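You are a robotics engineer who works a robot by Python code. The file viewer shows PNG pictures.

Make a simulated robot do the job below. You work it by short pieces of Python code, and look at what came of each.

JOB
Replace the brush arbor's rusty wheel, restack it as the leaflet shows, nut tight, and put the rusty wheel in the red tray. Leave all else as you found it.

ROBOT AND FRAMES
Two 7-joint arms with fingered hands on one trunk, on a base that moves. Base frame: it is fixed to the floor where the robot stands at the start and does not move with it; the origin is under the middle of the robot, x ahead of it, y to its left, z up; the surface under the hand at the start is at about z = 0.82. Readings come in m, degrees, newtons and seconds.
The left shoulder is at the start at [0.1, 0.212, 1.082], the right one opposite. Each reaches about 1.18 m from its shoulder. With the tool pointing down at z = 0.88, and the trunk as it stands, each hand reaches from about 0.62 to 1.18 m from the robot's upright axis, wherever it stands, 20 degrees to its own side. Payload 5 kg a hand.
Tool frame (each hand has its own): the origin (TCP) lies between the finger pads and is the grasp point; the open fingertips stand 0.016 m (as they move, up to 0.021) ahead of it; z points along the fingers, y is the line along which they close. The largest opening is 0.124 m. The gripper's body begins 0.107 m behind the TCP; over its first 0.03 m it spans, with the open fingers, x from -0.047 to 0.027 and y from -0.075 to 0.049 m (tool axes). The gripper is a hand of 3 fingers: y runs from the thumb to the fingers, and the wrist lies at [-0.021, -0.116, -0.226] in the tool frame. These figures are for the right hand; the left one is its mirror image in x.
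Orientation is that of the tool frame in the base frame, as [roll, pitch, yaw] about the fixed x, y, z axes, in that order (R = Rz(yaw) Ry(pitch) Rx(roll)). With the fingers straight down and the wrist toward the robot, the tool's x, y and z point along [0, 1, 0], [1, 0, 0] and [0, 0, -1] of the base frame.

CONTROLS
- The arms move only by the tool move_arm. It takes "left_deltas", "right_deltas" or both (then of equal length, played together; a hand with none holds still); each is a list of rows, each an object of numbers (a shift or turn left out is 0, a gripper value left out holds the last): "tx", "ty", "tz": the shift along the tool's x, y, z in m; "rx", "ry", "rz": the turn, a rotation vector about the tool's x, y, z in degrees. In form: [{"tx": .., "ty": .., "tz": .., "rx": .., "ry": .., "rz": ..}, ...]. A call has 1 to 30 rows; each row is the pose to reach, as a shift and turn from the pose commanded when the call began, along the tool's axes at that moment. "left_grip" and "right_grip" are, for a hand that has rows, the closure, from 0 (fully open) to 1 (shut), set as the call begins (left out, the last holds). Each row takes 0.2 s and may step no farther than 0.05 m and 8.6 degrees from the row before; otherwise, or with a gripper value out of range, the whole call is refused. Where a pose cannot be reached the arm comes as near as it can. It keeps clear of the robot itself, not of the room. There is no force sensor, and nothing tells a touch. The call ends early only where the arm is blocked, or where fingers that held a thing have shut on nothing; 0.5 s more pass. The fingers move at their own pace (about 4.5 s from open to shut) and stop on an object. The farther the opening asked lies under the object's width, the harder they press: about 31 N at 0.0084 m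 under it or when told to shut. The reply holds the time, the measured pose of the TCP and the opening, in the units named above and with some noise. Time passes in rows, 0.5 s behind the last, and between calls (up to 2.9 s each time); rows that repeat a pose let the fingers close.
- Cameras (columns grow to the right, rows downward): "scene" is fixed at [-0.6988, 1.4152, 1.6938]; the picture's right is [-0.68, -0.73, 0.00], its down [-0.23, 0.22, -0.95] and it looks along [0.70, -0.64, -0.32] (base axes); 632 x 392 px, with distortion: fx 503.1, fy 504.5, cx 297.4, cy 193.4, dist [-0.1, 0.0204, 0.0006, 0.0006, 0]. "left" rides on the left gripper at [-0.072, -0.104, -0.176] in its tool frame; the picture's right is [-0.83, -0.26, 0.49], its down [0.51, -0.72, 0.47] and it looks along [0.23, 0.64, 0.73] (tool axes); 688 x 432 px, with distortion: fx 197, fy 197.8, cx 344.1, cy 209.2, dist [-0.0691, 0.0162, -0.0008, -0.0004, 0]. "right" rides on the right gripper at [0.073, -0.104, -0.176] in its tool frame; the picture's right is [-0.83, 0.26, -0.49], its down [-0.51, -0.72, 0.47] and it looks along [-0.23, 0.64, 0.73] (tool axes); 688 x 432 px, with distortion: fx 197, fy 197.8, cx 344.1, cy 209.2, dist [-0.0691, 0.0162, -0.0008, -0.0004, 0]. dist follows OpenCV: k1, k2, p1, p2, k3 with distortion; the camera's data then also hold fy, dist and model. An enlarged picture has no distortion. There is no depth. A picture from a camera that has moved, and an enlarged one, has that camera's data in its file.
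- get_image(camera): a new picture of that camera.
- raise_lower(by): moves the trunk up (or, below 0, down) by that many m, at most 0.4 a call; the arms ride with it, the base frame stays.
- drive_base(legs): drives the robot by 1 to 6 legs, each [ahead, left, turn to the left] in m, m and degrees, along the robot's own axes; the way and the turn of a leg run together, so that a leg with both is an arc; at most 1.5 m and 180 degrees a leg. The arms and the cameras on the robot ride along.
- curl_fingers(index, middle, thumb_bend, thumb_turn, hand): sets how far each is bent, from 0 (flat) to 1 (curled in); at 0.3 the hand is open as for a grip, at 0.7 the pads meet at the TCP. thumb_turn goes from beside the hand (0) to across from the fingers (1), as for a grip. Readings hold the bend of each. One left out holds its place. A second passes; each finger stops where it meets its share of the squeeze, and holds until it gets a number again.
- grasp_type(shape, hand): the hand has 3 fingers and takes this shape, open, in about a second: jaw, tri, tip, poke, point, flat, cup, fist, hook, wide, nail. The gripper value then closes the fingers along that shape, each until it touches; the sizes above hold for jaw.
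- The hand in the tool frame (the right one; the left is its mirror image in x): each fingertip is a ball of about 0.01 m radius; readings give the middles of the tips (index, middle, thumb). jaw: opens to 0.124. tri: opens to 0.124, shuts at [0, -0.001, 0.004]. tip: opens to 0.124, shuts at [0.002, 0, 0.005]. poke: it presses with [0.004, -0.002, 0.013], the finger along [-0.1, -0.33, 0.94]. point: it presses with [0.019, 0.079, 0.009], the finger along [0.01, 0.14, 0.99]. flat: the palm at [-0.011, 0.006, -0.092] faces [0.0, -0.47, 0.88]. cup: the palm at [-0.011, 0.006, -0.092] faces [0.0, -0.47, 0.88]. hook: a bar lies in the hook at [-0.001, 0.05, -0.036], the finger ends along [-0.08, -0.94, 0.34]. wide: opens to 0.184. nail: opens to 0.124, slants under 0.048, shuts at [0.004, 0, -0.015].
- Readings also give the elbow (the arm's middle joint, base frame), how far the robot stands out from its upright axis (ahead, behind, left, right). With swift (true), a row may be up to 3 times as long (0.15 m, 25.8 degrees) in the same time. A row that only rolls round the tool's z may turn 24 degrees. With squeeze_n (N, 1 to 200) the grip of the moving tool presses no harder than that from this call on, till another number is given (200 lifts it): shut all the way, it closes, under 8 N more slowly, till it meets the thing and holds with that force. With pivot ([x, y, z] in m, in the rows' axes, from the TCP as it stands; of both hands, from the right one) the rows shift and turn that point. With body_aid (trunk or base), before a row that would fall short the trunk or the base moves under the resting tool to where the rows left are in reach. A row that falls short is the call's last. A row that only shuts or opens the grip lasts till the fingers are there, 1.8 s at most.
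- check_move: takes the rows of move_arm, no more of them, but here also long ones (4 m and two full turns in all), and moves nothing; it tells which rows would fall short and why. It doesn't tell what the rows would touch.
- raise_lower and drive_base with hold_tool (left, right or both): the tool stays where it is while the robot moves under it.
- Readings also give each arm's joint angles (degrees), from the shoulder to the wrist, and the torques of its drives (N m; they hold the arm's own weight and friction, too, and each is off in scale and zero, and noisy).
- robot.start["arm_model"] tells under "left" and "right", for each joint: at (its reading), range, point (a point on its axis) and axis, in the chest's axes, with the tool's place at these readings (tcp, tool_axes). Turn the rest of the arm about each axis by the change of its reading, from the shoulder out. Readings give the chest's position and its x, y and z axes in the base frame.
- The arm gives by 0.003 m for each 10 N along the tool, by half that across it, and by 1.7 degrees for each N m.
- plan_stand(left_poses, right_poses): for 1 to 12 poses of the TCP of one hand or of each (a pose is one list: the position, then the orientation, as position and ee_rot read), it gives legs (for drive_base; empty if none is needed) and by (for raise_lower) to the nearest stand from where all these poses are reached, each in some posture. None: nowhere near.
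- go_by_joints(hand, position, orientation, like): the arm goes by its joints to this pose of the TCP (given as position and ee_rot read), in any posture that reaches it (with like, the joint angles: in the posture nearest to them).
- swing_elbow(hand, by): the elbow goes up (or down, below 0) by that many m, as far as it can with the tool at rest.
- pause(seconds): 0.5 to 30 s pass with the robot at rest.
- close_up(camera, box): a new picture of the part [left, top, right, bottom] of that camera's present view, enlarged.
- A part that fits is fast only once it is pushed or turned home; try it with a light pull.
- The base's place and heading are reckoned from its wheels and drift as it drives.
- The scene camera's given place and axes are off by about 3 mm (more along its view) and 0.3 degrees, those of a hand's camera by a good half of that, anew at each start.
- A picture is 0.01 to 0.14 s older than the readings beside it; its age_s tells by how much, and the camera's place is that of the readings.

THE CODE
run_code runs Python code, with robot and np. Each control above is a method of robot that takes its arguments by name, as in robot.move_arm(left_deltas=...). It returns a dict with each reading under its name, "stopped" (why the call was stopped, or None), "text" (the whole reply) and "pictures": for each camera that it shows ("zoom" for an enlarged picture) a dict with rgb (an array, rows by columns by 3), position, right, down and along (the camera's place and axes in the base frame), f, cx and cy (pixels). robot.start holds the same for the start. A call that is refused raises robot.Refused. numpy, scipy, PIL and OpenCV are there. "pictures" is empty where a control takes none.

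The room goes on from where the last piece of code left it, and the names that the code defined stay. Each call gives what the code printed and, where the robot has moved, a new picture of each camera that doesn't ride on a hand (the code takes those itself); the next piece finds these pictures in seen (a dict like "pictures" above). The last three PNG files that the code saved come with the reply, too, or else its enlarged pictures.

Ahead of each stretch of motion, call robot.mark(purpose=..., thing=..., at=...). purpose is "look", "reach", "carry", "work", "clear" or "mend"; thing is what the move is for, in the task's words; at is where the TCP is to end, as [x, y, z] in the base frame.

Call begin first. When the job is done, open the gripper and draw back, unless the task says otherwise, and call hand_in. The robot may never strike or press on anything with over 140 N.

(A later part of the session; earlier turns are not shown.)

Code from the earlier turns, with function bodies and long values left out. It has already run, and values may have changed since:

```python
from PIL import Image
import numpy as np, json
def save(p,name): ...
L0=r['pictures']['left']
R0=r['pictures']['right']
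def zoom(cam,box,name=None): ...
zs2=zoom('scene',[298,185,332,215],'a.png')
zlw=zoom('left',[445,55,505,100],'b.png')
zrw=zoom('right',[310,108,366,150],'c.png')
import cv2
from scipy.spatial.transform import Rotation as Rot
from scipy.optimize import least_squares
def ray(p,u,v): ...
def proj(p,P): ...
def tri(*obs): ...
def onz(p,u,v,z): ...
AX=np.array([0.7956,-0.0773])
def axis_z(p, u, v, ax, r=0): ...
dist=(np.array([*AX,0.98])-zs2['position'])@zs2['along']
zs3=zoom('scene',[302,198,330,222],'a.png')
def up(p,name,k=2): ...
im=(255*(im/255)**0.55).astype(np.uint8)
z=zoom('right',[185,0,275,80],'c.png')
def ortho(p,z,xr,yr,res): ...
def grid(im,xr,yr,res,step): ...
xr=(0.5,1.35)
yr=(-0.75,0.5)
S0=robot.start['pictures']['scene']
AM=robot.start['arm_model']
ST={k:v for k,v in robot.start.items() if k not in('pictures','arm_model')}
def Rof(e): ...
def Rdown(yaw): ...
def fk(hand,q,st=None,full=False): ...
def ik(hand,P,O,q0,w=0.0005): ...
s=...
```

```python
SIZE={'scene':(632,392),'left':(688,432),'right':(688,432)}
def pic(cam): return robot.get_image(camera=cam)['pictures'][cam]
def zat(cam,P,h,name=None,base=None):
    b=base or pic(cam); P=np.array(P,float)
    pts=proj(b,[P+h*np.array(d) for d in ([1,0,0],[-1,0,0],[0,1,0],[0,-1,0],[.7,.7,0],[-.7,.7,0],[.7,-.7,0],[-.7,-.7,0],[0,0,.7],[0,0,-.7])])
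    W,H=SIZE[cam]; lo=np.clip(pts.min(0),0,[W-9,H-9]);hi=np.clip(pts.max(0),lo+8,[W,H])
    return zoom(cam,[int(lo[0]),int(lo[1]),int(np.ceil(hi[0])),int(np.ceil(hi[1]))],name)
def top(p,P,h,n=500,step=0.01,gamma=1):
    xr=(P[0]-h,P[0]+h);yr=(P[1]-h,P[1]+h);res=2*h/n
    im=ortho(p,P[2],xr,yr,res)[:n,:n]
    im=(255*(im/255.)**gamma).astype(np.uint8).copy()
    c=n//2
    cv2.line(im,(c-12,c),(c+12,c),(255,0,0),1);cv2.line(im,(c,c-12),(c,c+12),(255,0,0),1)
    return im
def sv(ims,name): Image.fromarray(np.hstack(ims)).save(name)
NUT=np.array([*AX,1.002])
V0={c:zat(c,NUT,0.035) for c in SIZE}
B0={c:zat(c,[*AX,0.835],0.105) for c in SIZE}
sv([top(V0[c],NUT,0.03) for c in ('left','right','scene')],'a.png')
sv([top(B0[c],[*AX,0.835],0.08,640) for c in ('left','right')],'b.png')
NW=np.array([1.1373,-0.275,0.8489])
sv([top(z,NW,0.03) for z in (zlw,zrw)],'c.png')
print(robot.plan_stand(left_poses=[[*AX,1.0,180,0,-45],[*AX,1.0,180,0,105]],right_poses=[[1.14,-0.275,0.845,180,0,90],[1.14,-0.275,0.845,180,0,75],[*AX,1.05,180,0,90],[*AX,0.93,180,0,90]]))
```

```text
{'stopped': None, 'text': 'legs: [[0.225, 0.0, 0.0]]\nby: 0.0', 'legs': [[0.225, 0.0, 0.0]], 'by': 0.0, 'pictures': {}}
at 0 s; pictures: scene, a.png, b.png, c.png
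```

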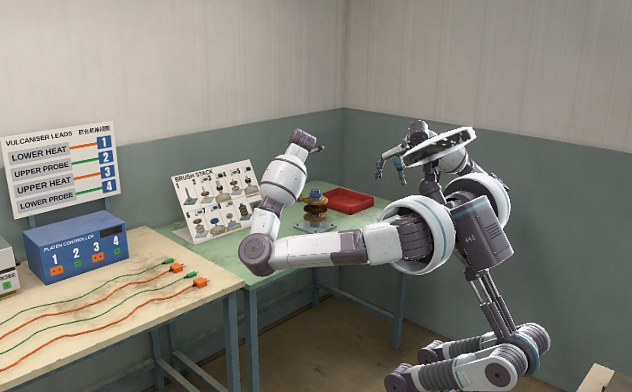

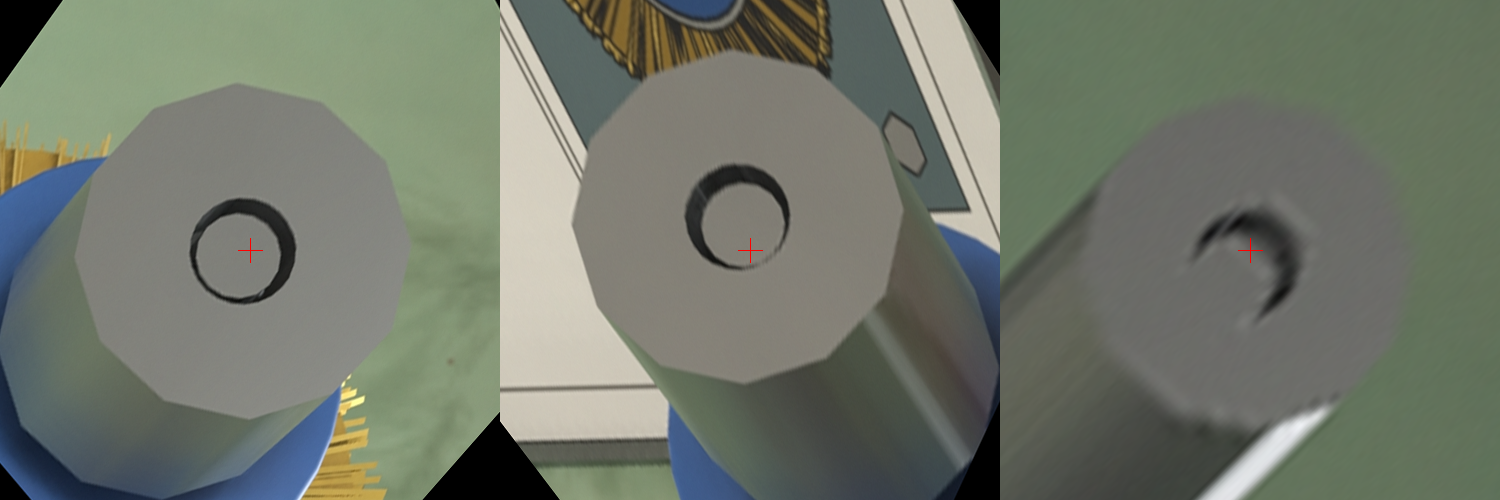

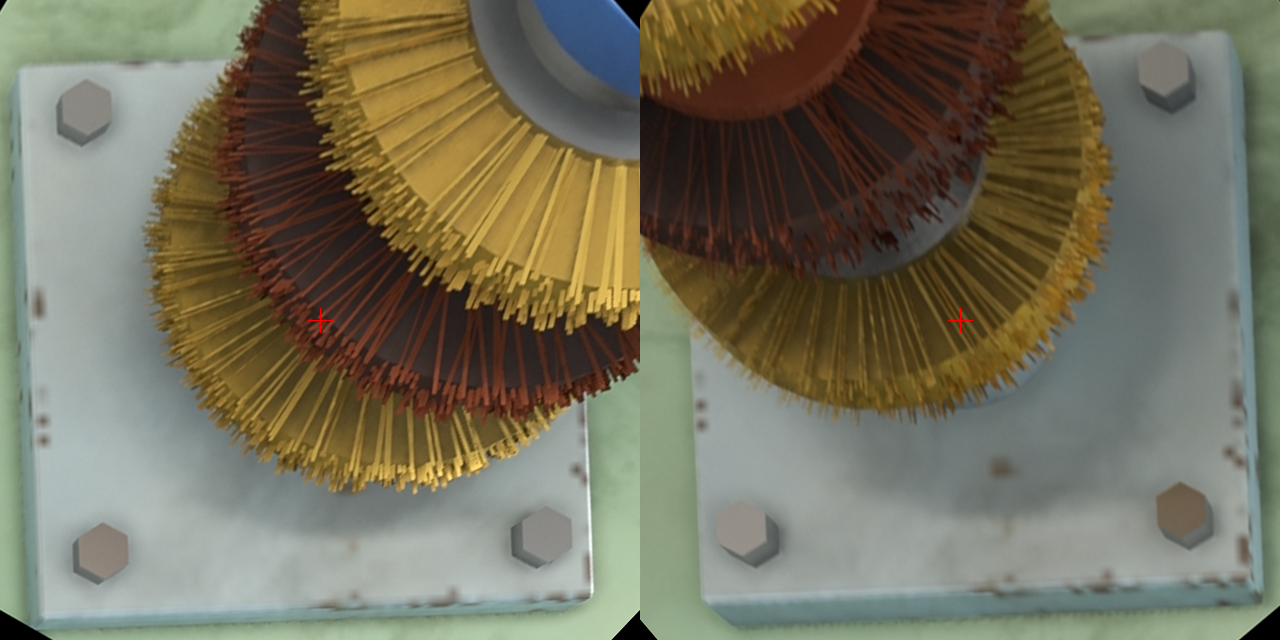

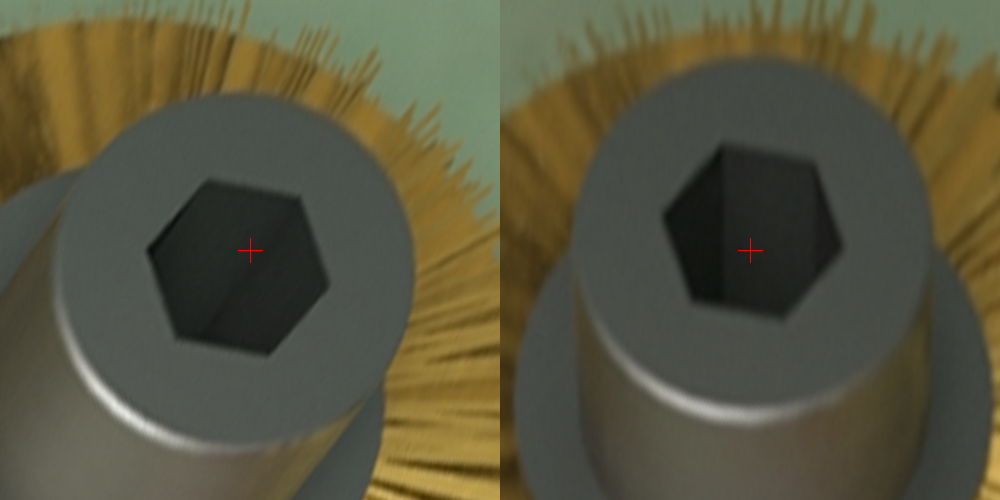

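```python
from scipy.spatial.transform import Slerp
CMD={h:(np.array(ST[h+'_position']),Rdown(90)) for h in('left','right')}
def rowof(hand,P,O):
    P0,O0=CMD[hand]; t=O0.T@(np.array(P)-P0); r=Rot.from_matrix(O0.T@O).as_rotvec(degrees=True)
    return dict(tx=float(t[0]),ty=float(t[1]),tz=float(t[2]),rx=float(r[0]),ry=float(r[1]),rz=float(r[2]))
def chk(hand,poses):
    r=robot.check_move(**{hand+'_deltas':[rowof(hand,p[:3],Rdown(p[3])) for p in poses]}); print(r['text'])
for yaw in (75,90,105):
    chk('right',[[0.9,-0.3,1.0,yaw],[1.137,-0.275,0.92,yaw],[1.137,-0.275,0.845,yaw]])
    q=np.array(ST['right_joint angles'],float)
    for x in np.linspace(0.7,1.14,12): 
        q,e=ik('right',np.array([x,-0.275,0.85]),Rdown(yaw),q)
        if x>1: print(yaw,round(x,3),q.round(0),round(e,3),fk('right',q,full=True)[2][3])
chk('left',[[0.76,0.05,1.07,20],[*AX,1.05,-45],[*AX,1.005,-45],[*AX,1.005,30],[*AX,1.005,105]])
print(robot.plan_stand(right_poses=[[1.137,-0.275,0.848,180,0,90]])['text'])
```

```text
every row is in reach
right fingertips at the last pose, as now bent (base frame): [[1.207, -0.286, 0.842], [1.201, -0.31, 0.841], [1.066, -0.258, 0.844]]
75 1.02 [ 104.   29.  -46.   68. -146.   81. -142.] 0.0 [ 0.5096 -0.4187  0.9404]
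75 1.06 [ 108.   24.  -47.   57. -146.   77. -146.] 0.0 [ 0.5315 -0.3848  0.9617]
75 1.1 [ 112.   19.  -47.   42. -146.   71. -151.] 0.0 [ 0.5539 -0.3404  0.9933]
75 1.14 [ 123.    6.  -47.    9. -144.   57. -162.] 0.011 [ 0.5788 -0.2403  1.078 ]
right hand would fall short: row 2, 3 (row 2: joint 7 at its end (1 is at the shoulder); short by 0.009 m and 0.0 degrees; another posture of the arm reaches the last pose; with body_aid the robot looks for a place from which the rows are in reach)
right fingertips at the last pose, as now bent (base frame): [[1.207, -0.267, 0.842], [1.208, -0.292, 0.841], [1.064, -0.276, 0.844]]
90 1.02 [ 103.   30.  -44.   67. -138.   76. -159.] 0.0 [ 0.5041 -0.4277  0.9381]
90 1.06 [ 107.   25.  -44.   55. -138.   72. -163.] 0.0 [ 0.5276 -0.3932  0.9604]
90 1.1 [ 112.   19.  -45.   40. -137.   67. -169.] 0.0 [ 0.5519 -0.3479  0.9942]
90 1.14 [ 127.   15.  -96.   21.  -90.   50. -171.] 0.076 [ 0.571  -0.3033  1.0819]
right hand would fall short: row 2, 3 (row 2: joint 7 at its end (1 is at the shoulder); short by 0.108 m and 0.0 degrees; the last pose is in reach with the trunk moved by -0.1 m; with body_aid the robot looks for a place from which the rows are in reach)
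right fingertips at the last pose, as now bent (base frame): [[1.202, -0.249, 0.842], [1.21, -0.273, 0.841], [1.066, -0.295, 0.844]]
105 1.02 [ 113.   36.  -64.   63. -113.   64. -171.] 0.0 [ 0.4998 -0.4661  1.0038]
105 1.06 [ 130.   33.  -98.   53.  -90.   49. -171.] 0.061 [ 0.5217 -0.4406  1.0991]
105 1.1 [ 129.   28. -100.   45.  -90.   47. -171.] 0.205 [ 0.5391 -0.405   1.097 ]
105 1.14 [ 129.   23. -101.   38.  -90.   44. -171.] 0.37 [ 0.5532 -0.3693  1.0923]
every row is in reach
left fingertips at the last pose, as now bent (base frame): [[0.867, -0.068, 1.002], [0.86, -0.044, 1.001], [0.726, -0.096, 1.004]]
legs: [[0.225, 0.0, 0.0]]
by: 0.0
at 0 s; pictures: scene
```

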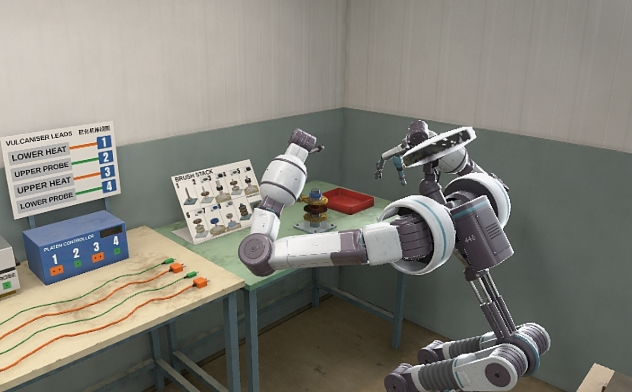

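```python
for dx in (0.05,0.08):
    sh=np.array([dx,0,0]); print('dx',dx)
    q=np.array(ST['left_joint angles'],float); P0=np.array(ST['left_position']); P1=np.array([*AX,1.005])-sh
    for s in np.linspace(0,1,14): q,e=ik('left',P0+(P1-P0)*s,Rdown(90-135*s),q)
    for y in (-60,-45,-15,15,45,75,90,105):
        q,e=ik('left',P1,Rdown(y),q); print(' L',y,q.round(0),round(e,3),fk('left',q,full=True)[2][3])
    q=np.array(ST['right_joint angles'],float); Pp=np.array(ST['right_position']);yp=90
    for P,y in (([*AX,1.06],107),([*AX,0.93],107),([0.72,-0.25,0.84],107),([0.72,-0.42,0.84],107),([0.95,-0.17,0.84],107),([0.91,-0.4,0.86],95),([1.137,-0.275,0.85],75),([1.137,-0.275,0.93],75)):
        P=np.array(P)-sh
        for s in np.linspace(0,1,6): q,e=ik('right',Pp+(P-Pp)*s,Rdown(yp+(y-yp)*s),q)
        Pp,yp=P,y; print(' R',P+sh,y,q.round(0),round(e,3),fk('right',q,full=True)[2][3]+sh)
```

```text
dx 0.05
 L -60 [ 122.   10.  -60.   66.  113. -114.  -81.] 0.0 [0.5766 0.2599 1.0597]
 L -45 [ 120.   13.  -59.   71.  112. -106.  -68.] 0.0 [0.572  0.2901 1.0497]
 L -15 [118.  20. -58.  83. 104. -90. -40.] 0.0 [0.5576 0.3465 1.0341]
 L 15 [117.  25. -59.  95.  89. -81.  -8.] 0.0 [0.5438 0.3853 1.0301]
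 L 45 [118.  26. -61. 103.  71. -84.  27.] 0.0 [0.5413 0.3929 1.0351]
 L 75 [120.  23. -64. 107.  57. -97.  58.] 0.0 [0.552  0.3677 1.0483]
 L 90 [ 121.   20.  -66.  106.   53. -106.   72.] 0.0 [0.5597 0.3452 1.0558]
 L 105 [ 123.   17.  -67.  104.   52. -114.   85.] 0.0 [0.5668 0.32   1.0657]
 R [ 0.7956 -0.0773  1.06  ] 107 [ 111.   32.  -43.  111. -121.  106. -139.] 0.0 [ 0.5626 -0.4425  0.9974]
 R [ 0.7956 -0.0773  0.93  ] 107 [ 100.   35.  -47.  116. -128.   97. -138.] 0.0 [ 0.5232 -0.4686  0.9222]
 R [ 0.72 -0.25  0.84] 107 [  81.   62.  -38.  127. -122.   79. -145.] 0.0 [ 0.3424 -0.6229  0.9237]
 R [ 0.72 -0.42  0.84] 107 [  71.   81.  -32.  118. -106.   60. -162.] 0.0 [ 0.2269 -0.6827  1.024 ]
 R [ 0.95 -0.17  0.84] 107 [  98.   36.  -48.   91. -129.   78. -157.] 0.0 [ 0.5141 -0.4739  0.9103]
 R [ 0.91 -0.4   0.86] 95 [  92.   55.  -40.   94. -122.   76. -159.] 0.0 [ 0.4098 -0.59    0.9391]
 R [ 1.137 -0.275  0.85 ] 75 [ 112.   21.  -50.   47. -143.   72. -148.] 0.0 [ 0.5962 -0.3621  0.9883]
 R [ 1.137 -0.275  0.93 ] 75 [ 117.   21.  -50.   46. -142.   77. -150.] 0.0 [ 0.6046 -0.3571  1.0308]
dx 0.08
 L -60 [ 119.   11.  -57.   73.  113. -114.  -76.] 0.0 [0.5739 0.2709 1.0381]
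 L -45 [ 118.   14.  -56.   78.  111. -106.  -63.] 0.0 [0.5685 0.2993 1.0287]
 L -15 [115.  21. -55.  89. 102. -91. -36.] 0.0 [0.5535 0.3515 1.0136]
 L 15 [114.  25. -55. 100.  86. -84.  -5.] 0.0 [0.5405 0.386  1.0087]
 L 45 [115.  26. -57. 108.  69. -88.  29.] 0.0 [0.5396 0.39   1.013 ]
 L 75 [ 117.   22.  -60.  111.   55. -102.   59.] 0.0 [0.5518 0.362  1.0257]
 L 90 [ 118.   19.  -62.  110.   51. -111.   73.] 0.0 [0.5598 0.3385 1.0326]
 L 105 [ 125.   19.  -70.  108.   56. -114.   90.] 0.0 [0.5644 0.3306 1.0854]
 R [ 0.7956 -0.0773  1.06  ] 107 [ 111.   33.  -42.  115. -119.  108. -136.] 0.0 [ 0.5878 -0.4501  0.9956]
 R [ 0.7956 -0.0773  0.93  ] 107 [  99.   37.  -46.  120. -128.   99. -135.] 0.0 [ 0.5459 -0.4775  0.92  ]
 R [ 0.72 -0.25  0.84] 107 [  79.   65.  -37.  131. -122.   79. -142.] 0.0 [ 0.3524 -0.6355  0.9341]
 R [ 0.72 -0.42  0.84] 107 [  69.   87.  -34.  122. -104.   55. -160.] 0.0 [ 0.2284 -0.6896  1.0615]
 R [ 0.95 -0.17  0.84] 107 [  97.   39.  -49.   97. -129.   79. -154.] 0.0 [ 0.5295 -0.4924  0.9091]
 R [ 0.91 -0.4   0.86] 95 [  91.   58.  -40.   99. -121.   76. -156.] 0.0 [ 0.4152 -0.6082  0.9457]
 R [ 1.137 -0.275  0.85 ] 75 [ 109.   26.  -51.   57. -143.   76. -144.] 0.0 [ 0.6094 -0.3955  0.9705]
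 R [ 1.137 -0.275  0.93 ] 75 [ 114.   25.  -50.   56. -141.   81. -146.] 0.0 [ 0.6199 -0.3908  1.0116]
at 0 s; pictures: none, as the robot has not moved
```

```python
def upd(r):
    for k,v in r.items():
        if k not in('pictures',): ST[k]=v
    return r
robot.mark(purpose='reach',thing='brush arbor and new wheel (step into reach)',at=[0.759,0.179,1.062])
r=upd(robot.drive_base(legs=[[0.05,0,0]])); print(r['text'])
V1={c:zat(c,NUT,0.035) for c in SIZE}
B1={c:zat(c,[*AX,0.835],0.105) for c in SIZE}
W1={c:zat(c,NW,0.06) for c in SIZE}
sv([top(V1[c],NUT,0.03) for c in ('left','right','scene')],'a.png')
sv([top(B1[c],[*AX,0.835],0.08,640) for c in ('left','right')],'b.png')
sv([top(W1[c],NW,0.03) for c in ('left','right','scene')],'c.png')
for c in ('left','right'): 
    for D in (V1,B1,W1): print(D[c]['position'],D[c]['along'])
```

```text
t: 1.5
left_position: [0.7582, 0.1796, 1.0624]
left_ee_rot: [-180.0, 0.0, 90.0]
left_width: 0.1238
left_shape: jaw
left_bend: [0.3, 0.3, 0.3, 0.97]
left_fingertips: [[-0.0084, 0.0708, 0.0039], [0.0153, 0.0714, 0.0051], [0.0003, -0.0721, 0.002]]
left_joint angles: [107.4, 39.4, -36.4, 118.2, 56.6, -115.2, 51.0]
left_joint torques: [36.41, 5.87, 12.75, -0.04, -1.11, 1.02, 0.21]
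left_elbow: [0.5191, 0.4978, 0.9827]
right_position: [0.6479, -0.3499, 1.0374]
right_ee_rot: [179.8, 0.1, 90.2]
right_width: 0.124
right_shape: jaw
right_bend: [0.3, 0.3, 0.3, 0.97]
right_fingertips: [[0.0088, 0.0706, 0.0042], [-0.016, 0.0722, 0.0049], [0.0, -0.0722, 0.0019]]
right_joint angles: [89.6, 69.7, -19.3, 130.4, -106.3, 101.0, -134.9]
right_joint torques: [23.02, 12.8, 17.16, -1.53, -0.45, -1.26, 0.35]
right_elbow: [0.3143, -0.6558, 1.0019]
trunk travel left (down, up): [-0.271, 0.293]
robot x, y, heading: [0.0496, 0.0005, -0.0]
stands out: [0.804, 0.298, 0.592, 0.751]
chest position: [0.1336, 0.0002, 1.0947]
chest axes: [[0.8058, 0.0007, -0.5922], [-0.0009, 1.0, 0.0], [0.5922, 0.0006, 0.8058]]
[0.6533 0.1081 1.2395] [ 0.6414  0.2314 -0.7315]
[0.6533 0.1081 1.2395] [ 0.6414  0.2314 -0.7315]
[0.6533 0.1081 1.2395] [ 0.6414  0.2314 -0.7315]
[ 0.5438 -0.2777  1.2142] [ 0.6417 -0.2309 -0.7313]
[ 0.5438 -0.2777  1.2142] [ 0.6417 -0.2309 -0.7313]
[ 0.5438 -0.2777  1.2142] [ 0.6417 -0.2309 -0.7313]
at 2 s; pictures: scene, a.png, b.png, c.png
```

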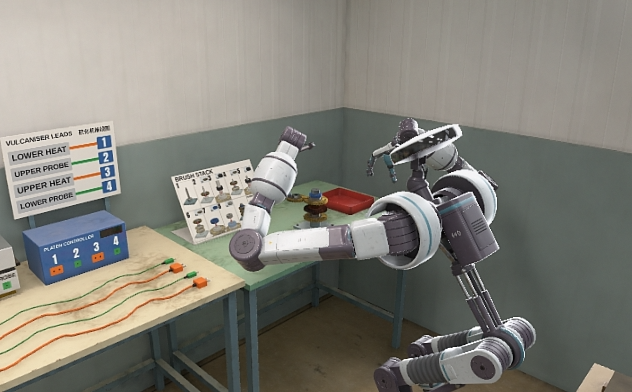

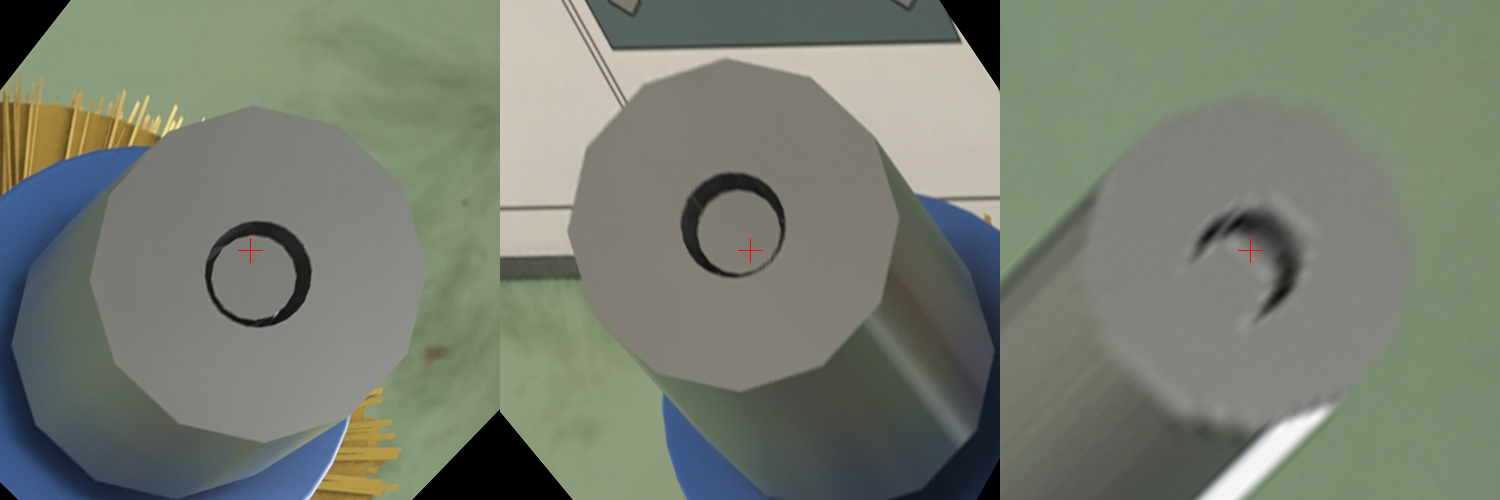

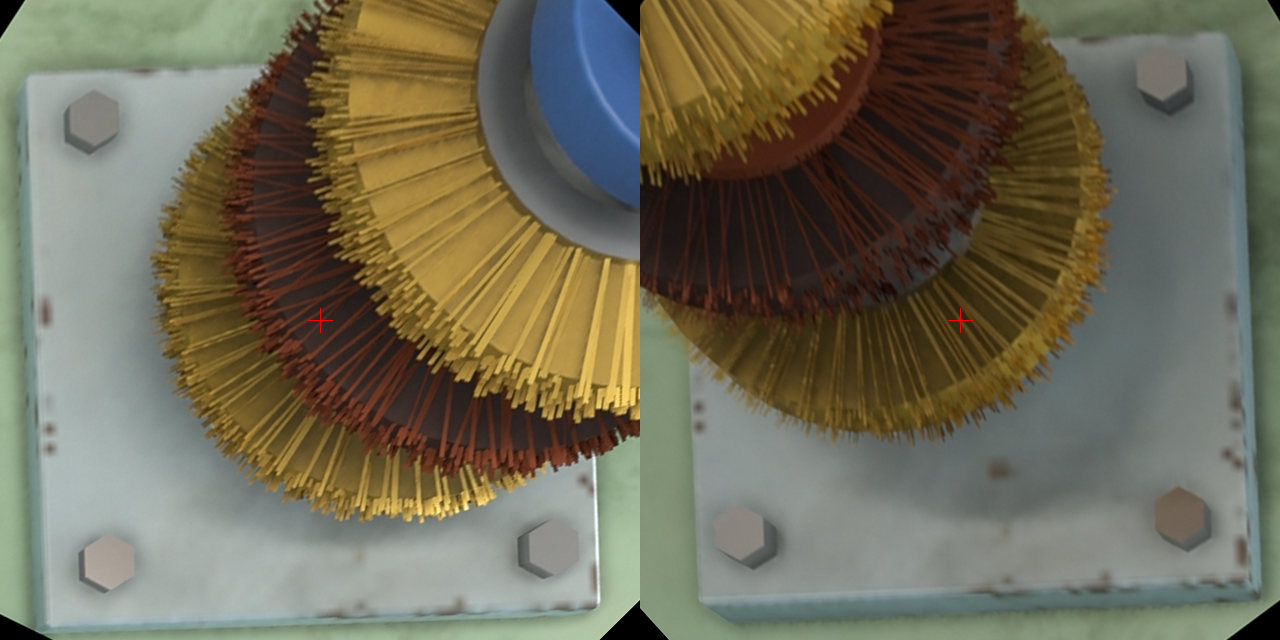

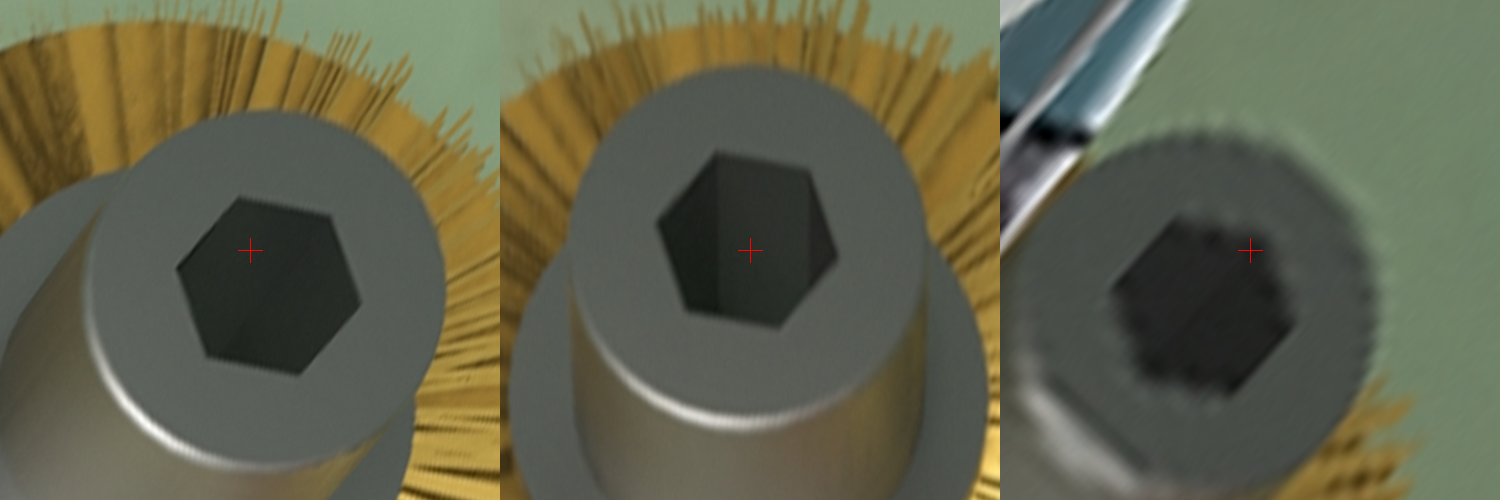

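```python
CMD={'left':(np.array([0.7584,0.1795,1.0623]),Rdown(90)),'right':(np.array([0.6487,-0.35,1.0365]),Rdown(90))}
YAW={'left':90.,'right':90.}
LOG=[]
def snap(): return dict(cmd={h:(CMD[h][0].copy(),CMD[h][1].copy()) for h in CMD},st=dict(ST))
SN1=snap()
def path(hand,wps,v=0.04,w=8.0,blend=0.03,ramp=2.0,start=None):
    pts=[np.array([*CMD[hand][0],YAW[hand]]) if start is None else np.array(start,float)]+[np.array(p,float) for p in wps]
    dense=[pts[0]]
    for i in range(1,len(pts)):
        if i<len(pts)-1:
            a,b,c=pts[i-1],pts[i],pts[i+1]
            la=np.linalg.norm((b-a)[:3]);lc=np.linalg.norm((c-b)[:3])
            p0=b+(a-b)*min(blend/max(la,1e-9),0.5);p2=b+(c-b)*min(blend/max(lc,1e-9),0.5)
            for s in np.linspace(0,1,12): dense.append((1-s)**2*p0+2*s*(1-s)*b+s*s*p2)
        else: dense.append(pts[i])
    D=np.array(dense); d=np.diff(D,axis=0)
    c=np.r_[0,np.cumsum(np.maximum(np.linalg.norm(d[:,:3],axis=1)/v,np.abs(d[:,3])/w)+1e-9)]
    n=max(1,int(np.ceil(c[-1]+ramp*0.5)))
    while True:
        k=np.arange(n); sp=np.minimum(1,np.minimum(k+1,n-k)/ramp)
        if sp.sum()>=c[-1]-1e-6: break
        n+=1
    s=np.cumsum(sp)/sp.sum()*c[-1]
    return [np.array([np.interp(x,c,D[:,j]) for j in range(4)]) for x in s]
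TILT={'left':np.eye(3),'right':np.eye(3)}
def show(h):
    print('t',ST['t'],'stop',ST.get('stopped'),'| cmd',CMD[h][0],round(YAW[h],1),'| pos',ST[h+'_position'],ST[h+'_ee_rot'],'w',ST[h+'_width'])
    print('  tips',ST[h+'_fingertips'],'q',ST[h+'_joint angles'],'tau',ST[h+'_joint torques'],'chest',ST['chest position'])
def play(hand,poses,grip=None,quiet=False,**kw):
    a={hand+'_deltas':[rowof(hand,p[:3],Rdown(p[3])@TILT[hand]) for p in poses]}
    if grip is not None: a[hand+'_grip']=float(grip)
    r=upd(robot.move_arm(**a,**kw))
    p=poses[-1]; CMD[hand]=(np.array(p[:3],float),Rdown(p[3])@TILT[hand]); YAW[hand]=float(p[3])
    LOG.append((hand,snap()))
    if r['stopped'] or 'short' in r['text']: print('!!',r['text'])
    if not quiet: show(hand)
    return r
def G(w): return 1-w/0.124
robot.mark(purpose='reach',thing='nut',at=[0.7956,-0.077,1.005])
ps=path('left',[[0.7956,-0.077,1.042,-48]]); print(len(ps))
r=play('left',ps,grip=G(0.06)); print(r['text'])
SN2=snap()
V2={c:zat(c,NUT,0.035) for c in SIZE}
B2={c:zat(c,[*AX,0.835],0.105) for c in SIZE}
sv([top(V2[c],NUT,0.03) for c in ('left','right','scene')],'a.png')
sv([pic('left')['rgb'],zat('left',NUT+[0,0,0.02],0.07)['rgb']],'b.png')
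sv([pic('right')['rgb'],zat('right',NUT+[0,0,0.02],0.07)['rgb']],'c.png')
```

```text
19
t 5.8 stop None | cmd [ 0.7956 -0.077   1.042 ] -48.0 | pos [0.7957, -0.0769, 1.0431] [-180.0, 0.2, -47.9] w 0.0599
  tips [[-0.0082, 0.0386, 0.005], [0.0147, 0.0399, 0.0043], [-0.0004, -0.0407, 0.0028]] q [124.9, 12.3, -61.8, 68.2, 116.4, -107.2, -70.6] tau [49.38, 0.12, 14.27, 1.62, 1.13, 0.24, -0.02] chest [0.134, 0.0002, 1.0952]
t: 5.8
left_position: [0.7957, -0.0769, 1.0431]
left_ee_rot: [-180.0, 0.2, -47.9]
left_width: 0.0599
left_shape: jaw
left_bend: [0.51, 0.51, 0.51, 1.0]
left_fingertips: [[-0.0082, 0.0386, 0.005], [0.0147, 0.0399, 0.0043], [-0.0004, -0.0407, 0.0028]]
left_joint angles: [124.9, 12.3, -61.8, 68.2, 116.4, -107.2, -70.6]
left_joint torques: [49.38, 0.12, 14.27, 1.62, 1.13, 0.24, -0.02]
left_elbow: [0.6251, 0.287, 1.0851]
right_position: [0.6494, -0.3502, 1.037]
right_ee_rot: [179.9, 0.2, 90.2]
right_width: 0.124
right_shape: jaw
right_bend: [0.3, 0.3, 0.3, 0.97]
right_fingertips: [[0.0088, 0.0706, 0.0042], [-0.016, 0.0722, 0.0049], [0.0, -0.0722, 0.0019]]
right_joint angles: [89.5, 69.8, -19.3, 130.5, -106.4, 100.9, -134.9]
right_joint torques: [23.34, 13.77, 17.79, -1.54, -0.29, -1.25, 0.25]
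right_elbow: [0.315, -0.6564, 1.0054]
left joints allow a turn about the tool's z of: [80.0, -270.0]
trunk travel left (down, up): [-0.271, 0.293]
robot x, y, heading: [0.0497, 0.0004, -0.0]
stands out: [0.911, 0.298, 0.379, 0.751]
chest position: [0.134, 0.0002, 1.0952]
chest axes: [[0.8054, 0.0008, -0.5927], [-0.001, 1.0, 0.0], [0.5927, 0.0006, 0.8054]]
Traceback (most recent call last):
  File "code13", line 47, in <module>
    sv([pic('left')['rgb'],zat('left',NUT+[0,0,0.02],0.07)['rgb']],'b.png')
    ~~^^^^^^^^^^^^^^^^^^^^^^^^^^^^^^^^^^^^^^^^^^^^^^^^^^^^^^^^^^^^^^^^^^^^^
  File "code9", line 16, in sv
    def sv(ims,name): Image.fromarray(np.hstack(ims)).save(name)
                                      ~~~~~~~~~^^^^^
ValueError: all the input array dimensions except for the concatenation axis must match exactly, but along dimension 0, the array at index 0 has size 432 and the array at index 1 has size 433
at 6 s; pictures: scene, a.png
```

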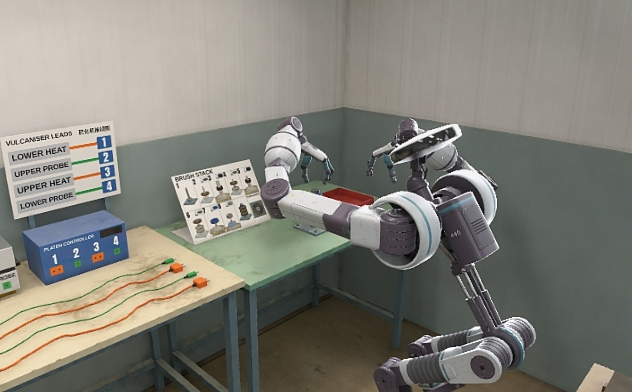

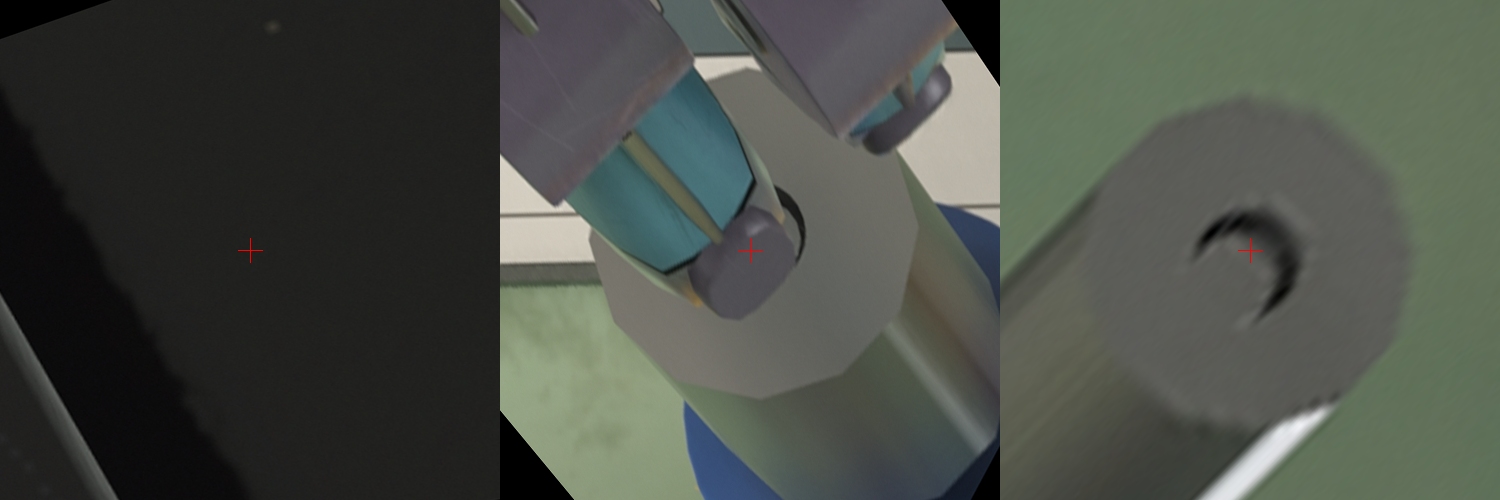

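```python
def sv(ims,name):
    ims=[i['rgb'] if isinstance(i,dict) else i for i in ims]; H=max(i.shape[0] for i in ims)
    Image.fromarray(np.hstack([np.pad(i,((0,H-i.shape[0]),(0,0),(0,0))) for i in ims])).save(name)
def tipsW(h): return np.array(ST[h+'_fingertips'])@CMD[h][1].T+CMD[h][0]
def ov(p,pts,r=0.01):
    im=p['rgb'].copy()
    for P in pts:
        u,v=proj(p,P)[0]; d=(np.array(P)-p['position'])@p['along']
        cv2.circle(im,(int(u),int(v)),2,(255,0,0),-1)
        if r:
            n=(np.array(P)-p['position']);n/=np.linalg.norm(n);a=np.cross(n,[0,0,1]);a/=np.linalg.norm(a);b=np.cross(n,a)
            c=proj(p,[P+r*(np.cos(t)*a+np.sin(t)*b) for t in np.linspace(0,2*np.pi,40)])
            cv2.polylines(im,[c.round().astype(np.int32)],True,(255,0,0),1)
    return im
T=tipsW('left')
sv([ov(pic('left'),T),ov(zat('left',NUT+[0,0,0.02],0.07),T)],'a.png')
sv([ov(pic('right'),T),ov(zat('right',NUT+[0,0,0.03],0.06),T)],'b.png')
sv([ov(zat('scene',NUT+[0,0,0.03],0.07),T),B2['left']],'c.png')
```

```text
at 6 s; pictures: a.png, b.png, c.png
```

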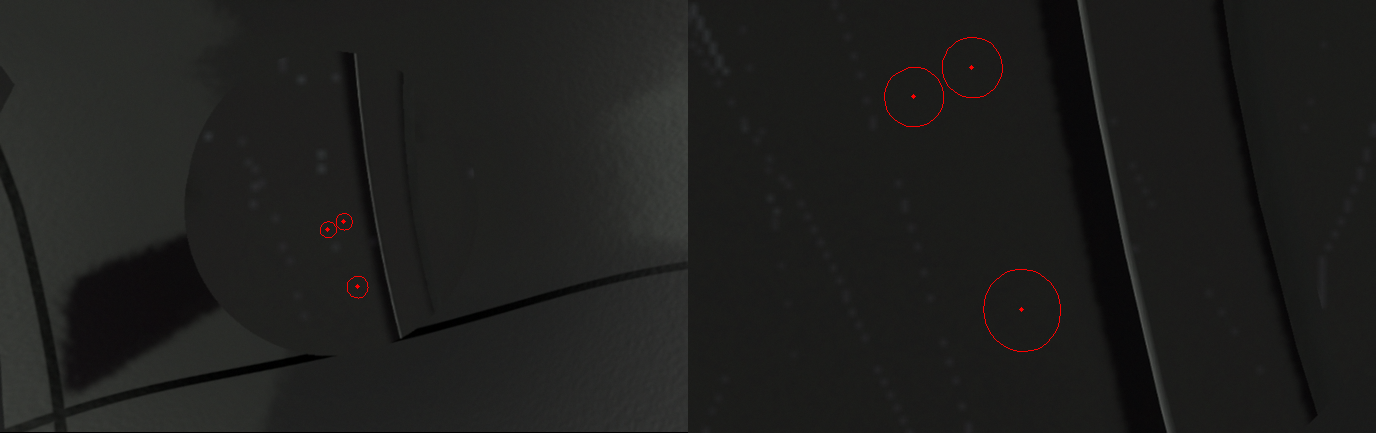

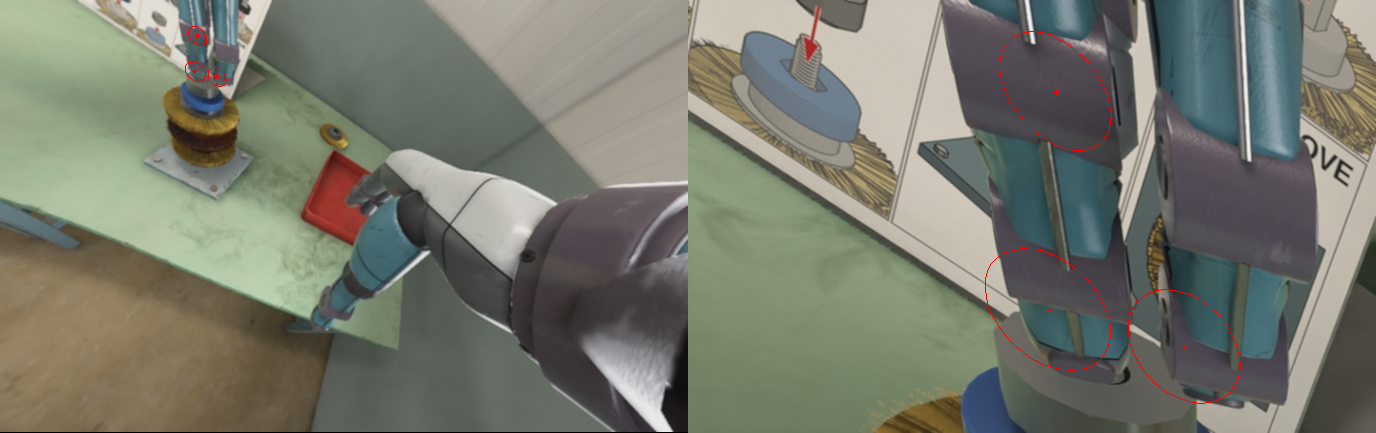

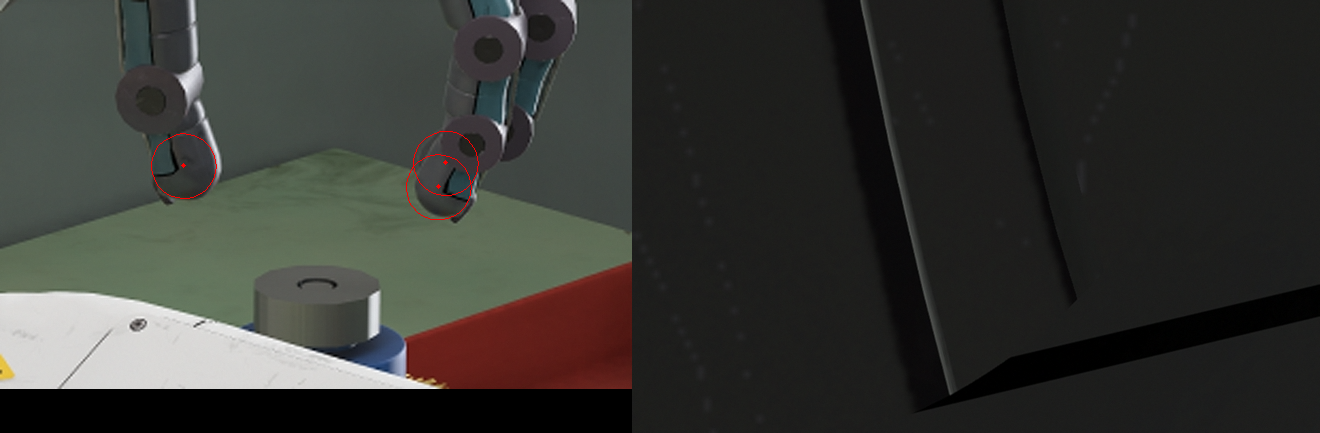

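```python
A=np.array([0.7946,-0.076])
robot.mark(purpose='reach',thing='nut',at=[*A,0.9995])
r=play('left',path('left',[[*A,0.9995,-48]],v=0.015))
def hold(h,n): return [np.array([*CMD[h][0],YAW[h]])]*n
r=play('left',hold('left',1),grip=1.0)
def circ(h):
    T=np.array(ST[h+'_fingertips'])[:,:2]
    M=2*(T[1:]-T[0]); b=(T[1:]**2).sum(1)-(T[0]**2).sum(); c=np.linalg.solve(M,b)
    return c,np.linalg.norm(T[0]-c)
print(circ('left'),ST['left_bend'])
T=tipsW('left')
sv([ov(zat('scene',NUT,0.05),T),ov(zat('right',NUT,0.06),T)],'a.png')
```

```text
t 7.0 stop None | cmd [ 0.7946 -0.076   0.9995] -48.0 | pos [0.7947, -0.0742, 0.9994] [179.9, 0.3, -48.0] w 0.0599
  tips [[-0.0082, 0.0386, 0.005], [0.0147, 0.0399, 0.0043], [-0.0004, -0.0407, 0.0028]] q [123.8, 14.4, -66.4, 70.7, 117.6, -103.1, -72.7] tau [50.93, 0.69, 15.37, 1.47, 1.19, 0.26, -0.01] chest [0.1341, 0.0002, 1.0949]
t 9.3 stop None | cmd [ 0.7946 -0.076   0.9995] -48.0 | pos [0.795, -0.0741, 0.9992] [180.0, 0.1, -48.2] w 0.03
  tips [[-0.0083, 0.0237, 0.0042], [0.0155, 0.0206, 0.005], [0.0, -0.0269, 0.0028]] q [123.8, 14.4, -66.4, 70.7, 117.6, -103.2, -72.8] tau [51.23, 0.45, 16.16, 1.31, 1.28, 0.21, 0.31] chest [0.1343, 0.0001, 1.0949]
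(array([ 0.0006, -0.0008]), np.float64(0.02608758091466058)) [0.61, 0.63, 0.59, 1.0]
at 9 s; pictures: scene, a.png
```

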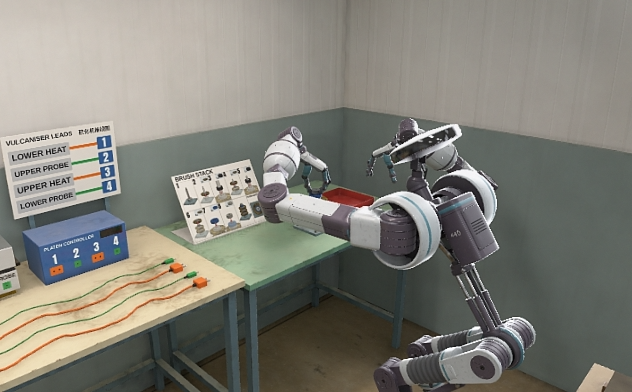

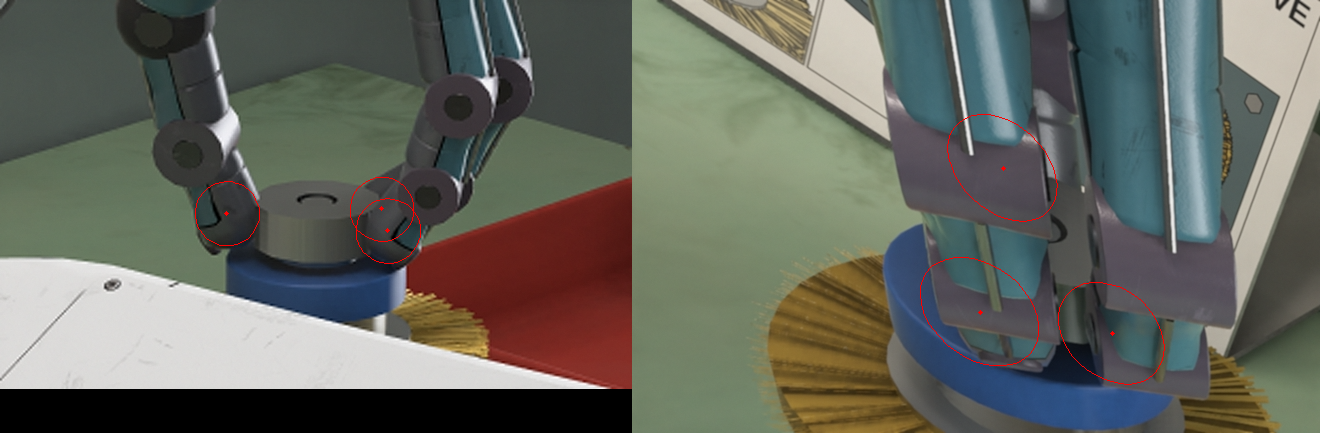

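```python
def Gfk(h): 
    p,o=fk(h,ST[h+'_joint angles']); return p
print('fk',Gfk('left'))
A=np.array([0.7952,-0.0759])
def roll(h,P,y1,w=16):
    y0=YAW[h]; sg=np.sign(y1-y0)
    first=np.array([*P,y0+sg*5])
    return [first]+path(h,[[*P,y1]],w=w,ramp=1.6,start=first)
robot.mark(purpose='work',thing='nut (unscrew)',at=[*A,1.0])
ps=roll('left',[*A,1.0],102,w=12); print([round(p[3]) for p in ps])
r=play('left',ps); print(circ('left'),'fk',Gfk('left'),ST['left_elbow'])
SN3=snap(); V3={c:zat(c,NUT,0.035) for c in SIZE}; B3={c:zat(c,[*AX,0.835],0.105) for c in SIZE}
T=tipsW('left')
sv([ov(zat('scene',NUT,0.05),T),ov(zat('right',NUT,0.06),T)],'a.png')
sv([pic('left'),ov(zat('left',NUT,0.05),T)],'b.png')
sv([top(V3[c],NUT,0.03) for c in ('left','right','scene')],'c.png')
```

```text
fk [ 0.7944 -0.0761  1.001 ]
[-43, -36, -24, -12, 0, 12, 24, 35, 47, 59, 71, 83, 95, 102]
t 12.5 stop None | cmd [ 0.7952 -0.0759  1.    ] 102.0 | pos [0.7946, -0.0754, 1.001] [-180.0, 0.4, 102.3] w 0.028
  tips [[-0.0083, 0.0237, 0.0042], [0.0146, 0.0197, 0.0046], [0.0011, -0.0274, 0.0035]] q [136.2, 21.6, -83.7, 105.0, 64.2, -99.4, 91.3] tau [43.68, 1.75, 17.33, -5.5, -2.86, 1.39, 0.45] chest [0.1336, -0.0002, 1.0944]
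(array([-0.0009, -0.0013]), np.float64(0.026125920123292096)) fk [ 0.7942 -0.0752  1.0009] [0.6003, 0.3528, 1.1625]
at 13 s; pictures: scene, a.png, b.png, c.png
```

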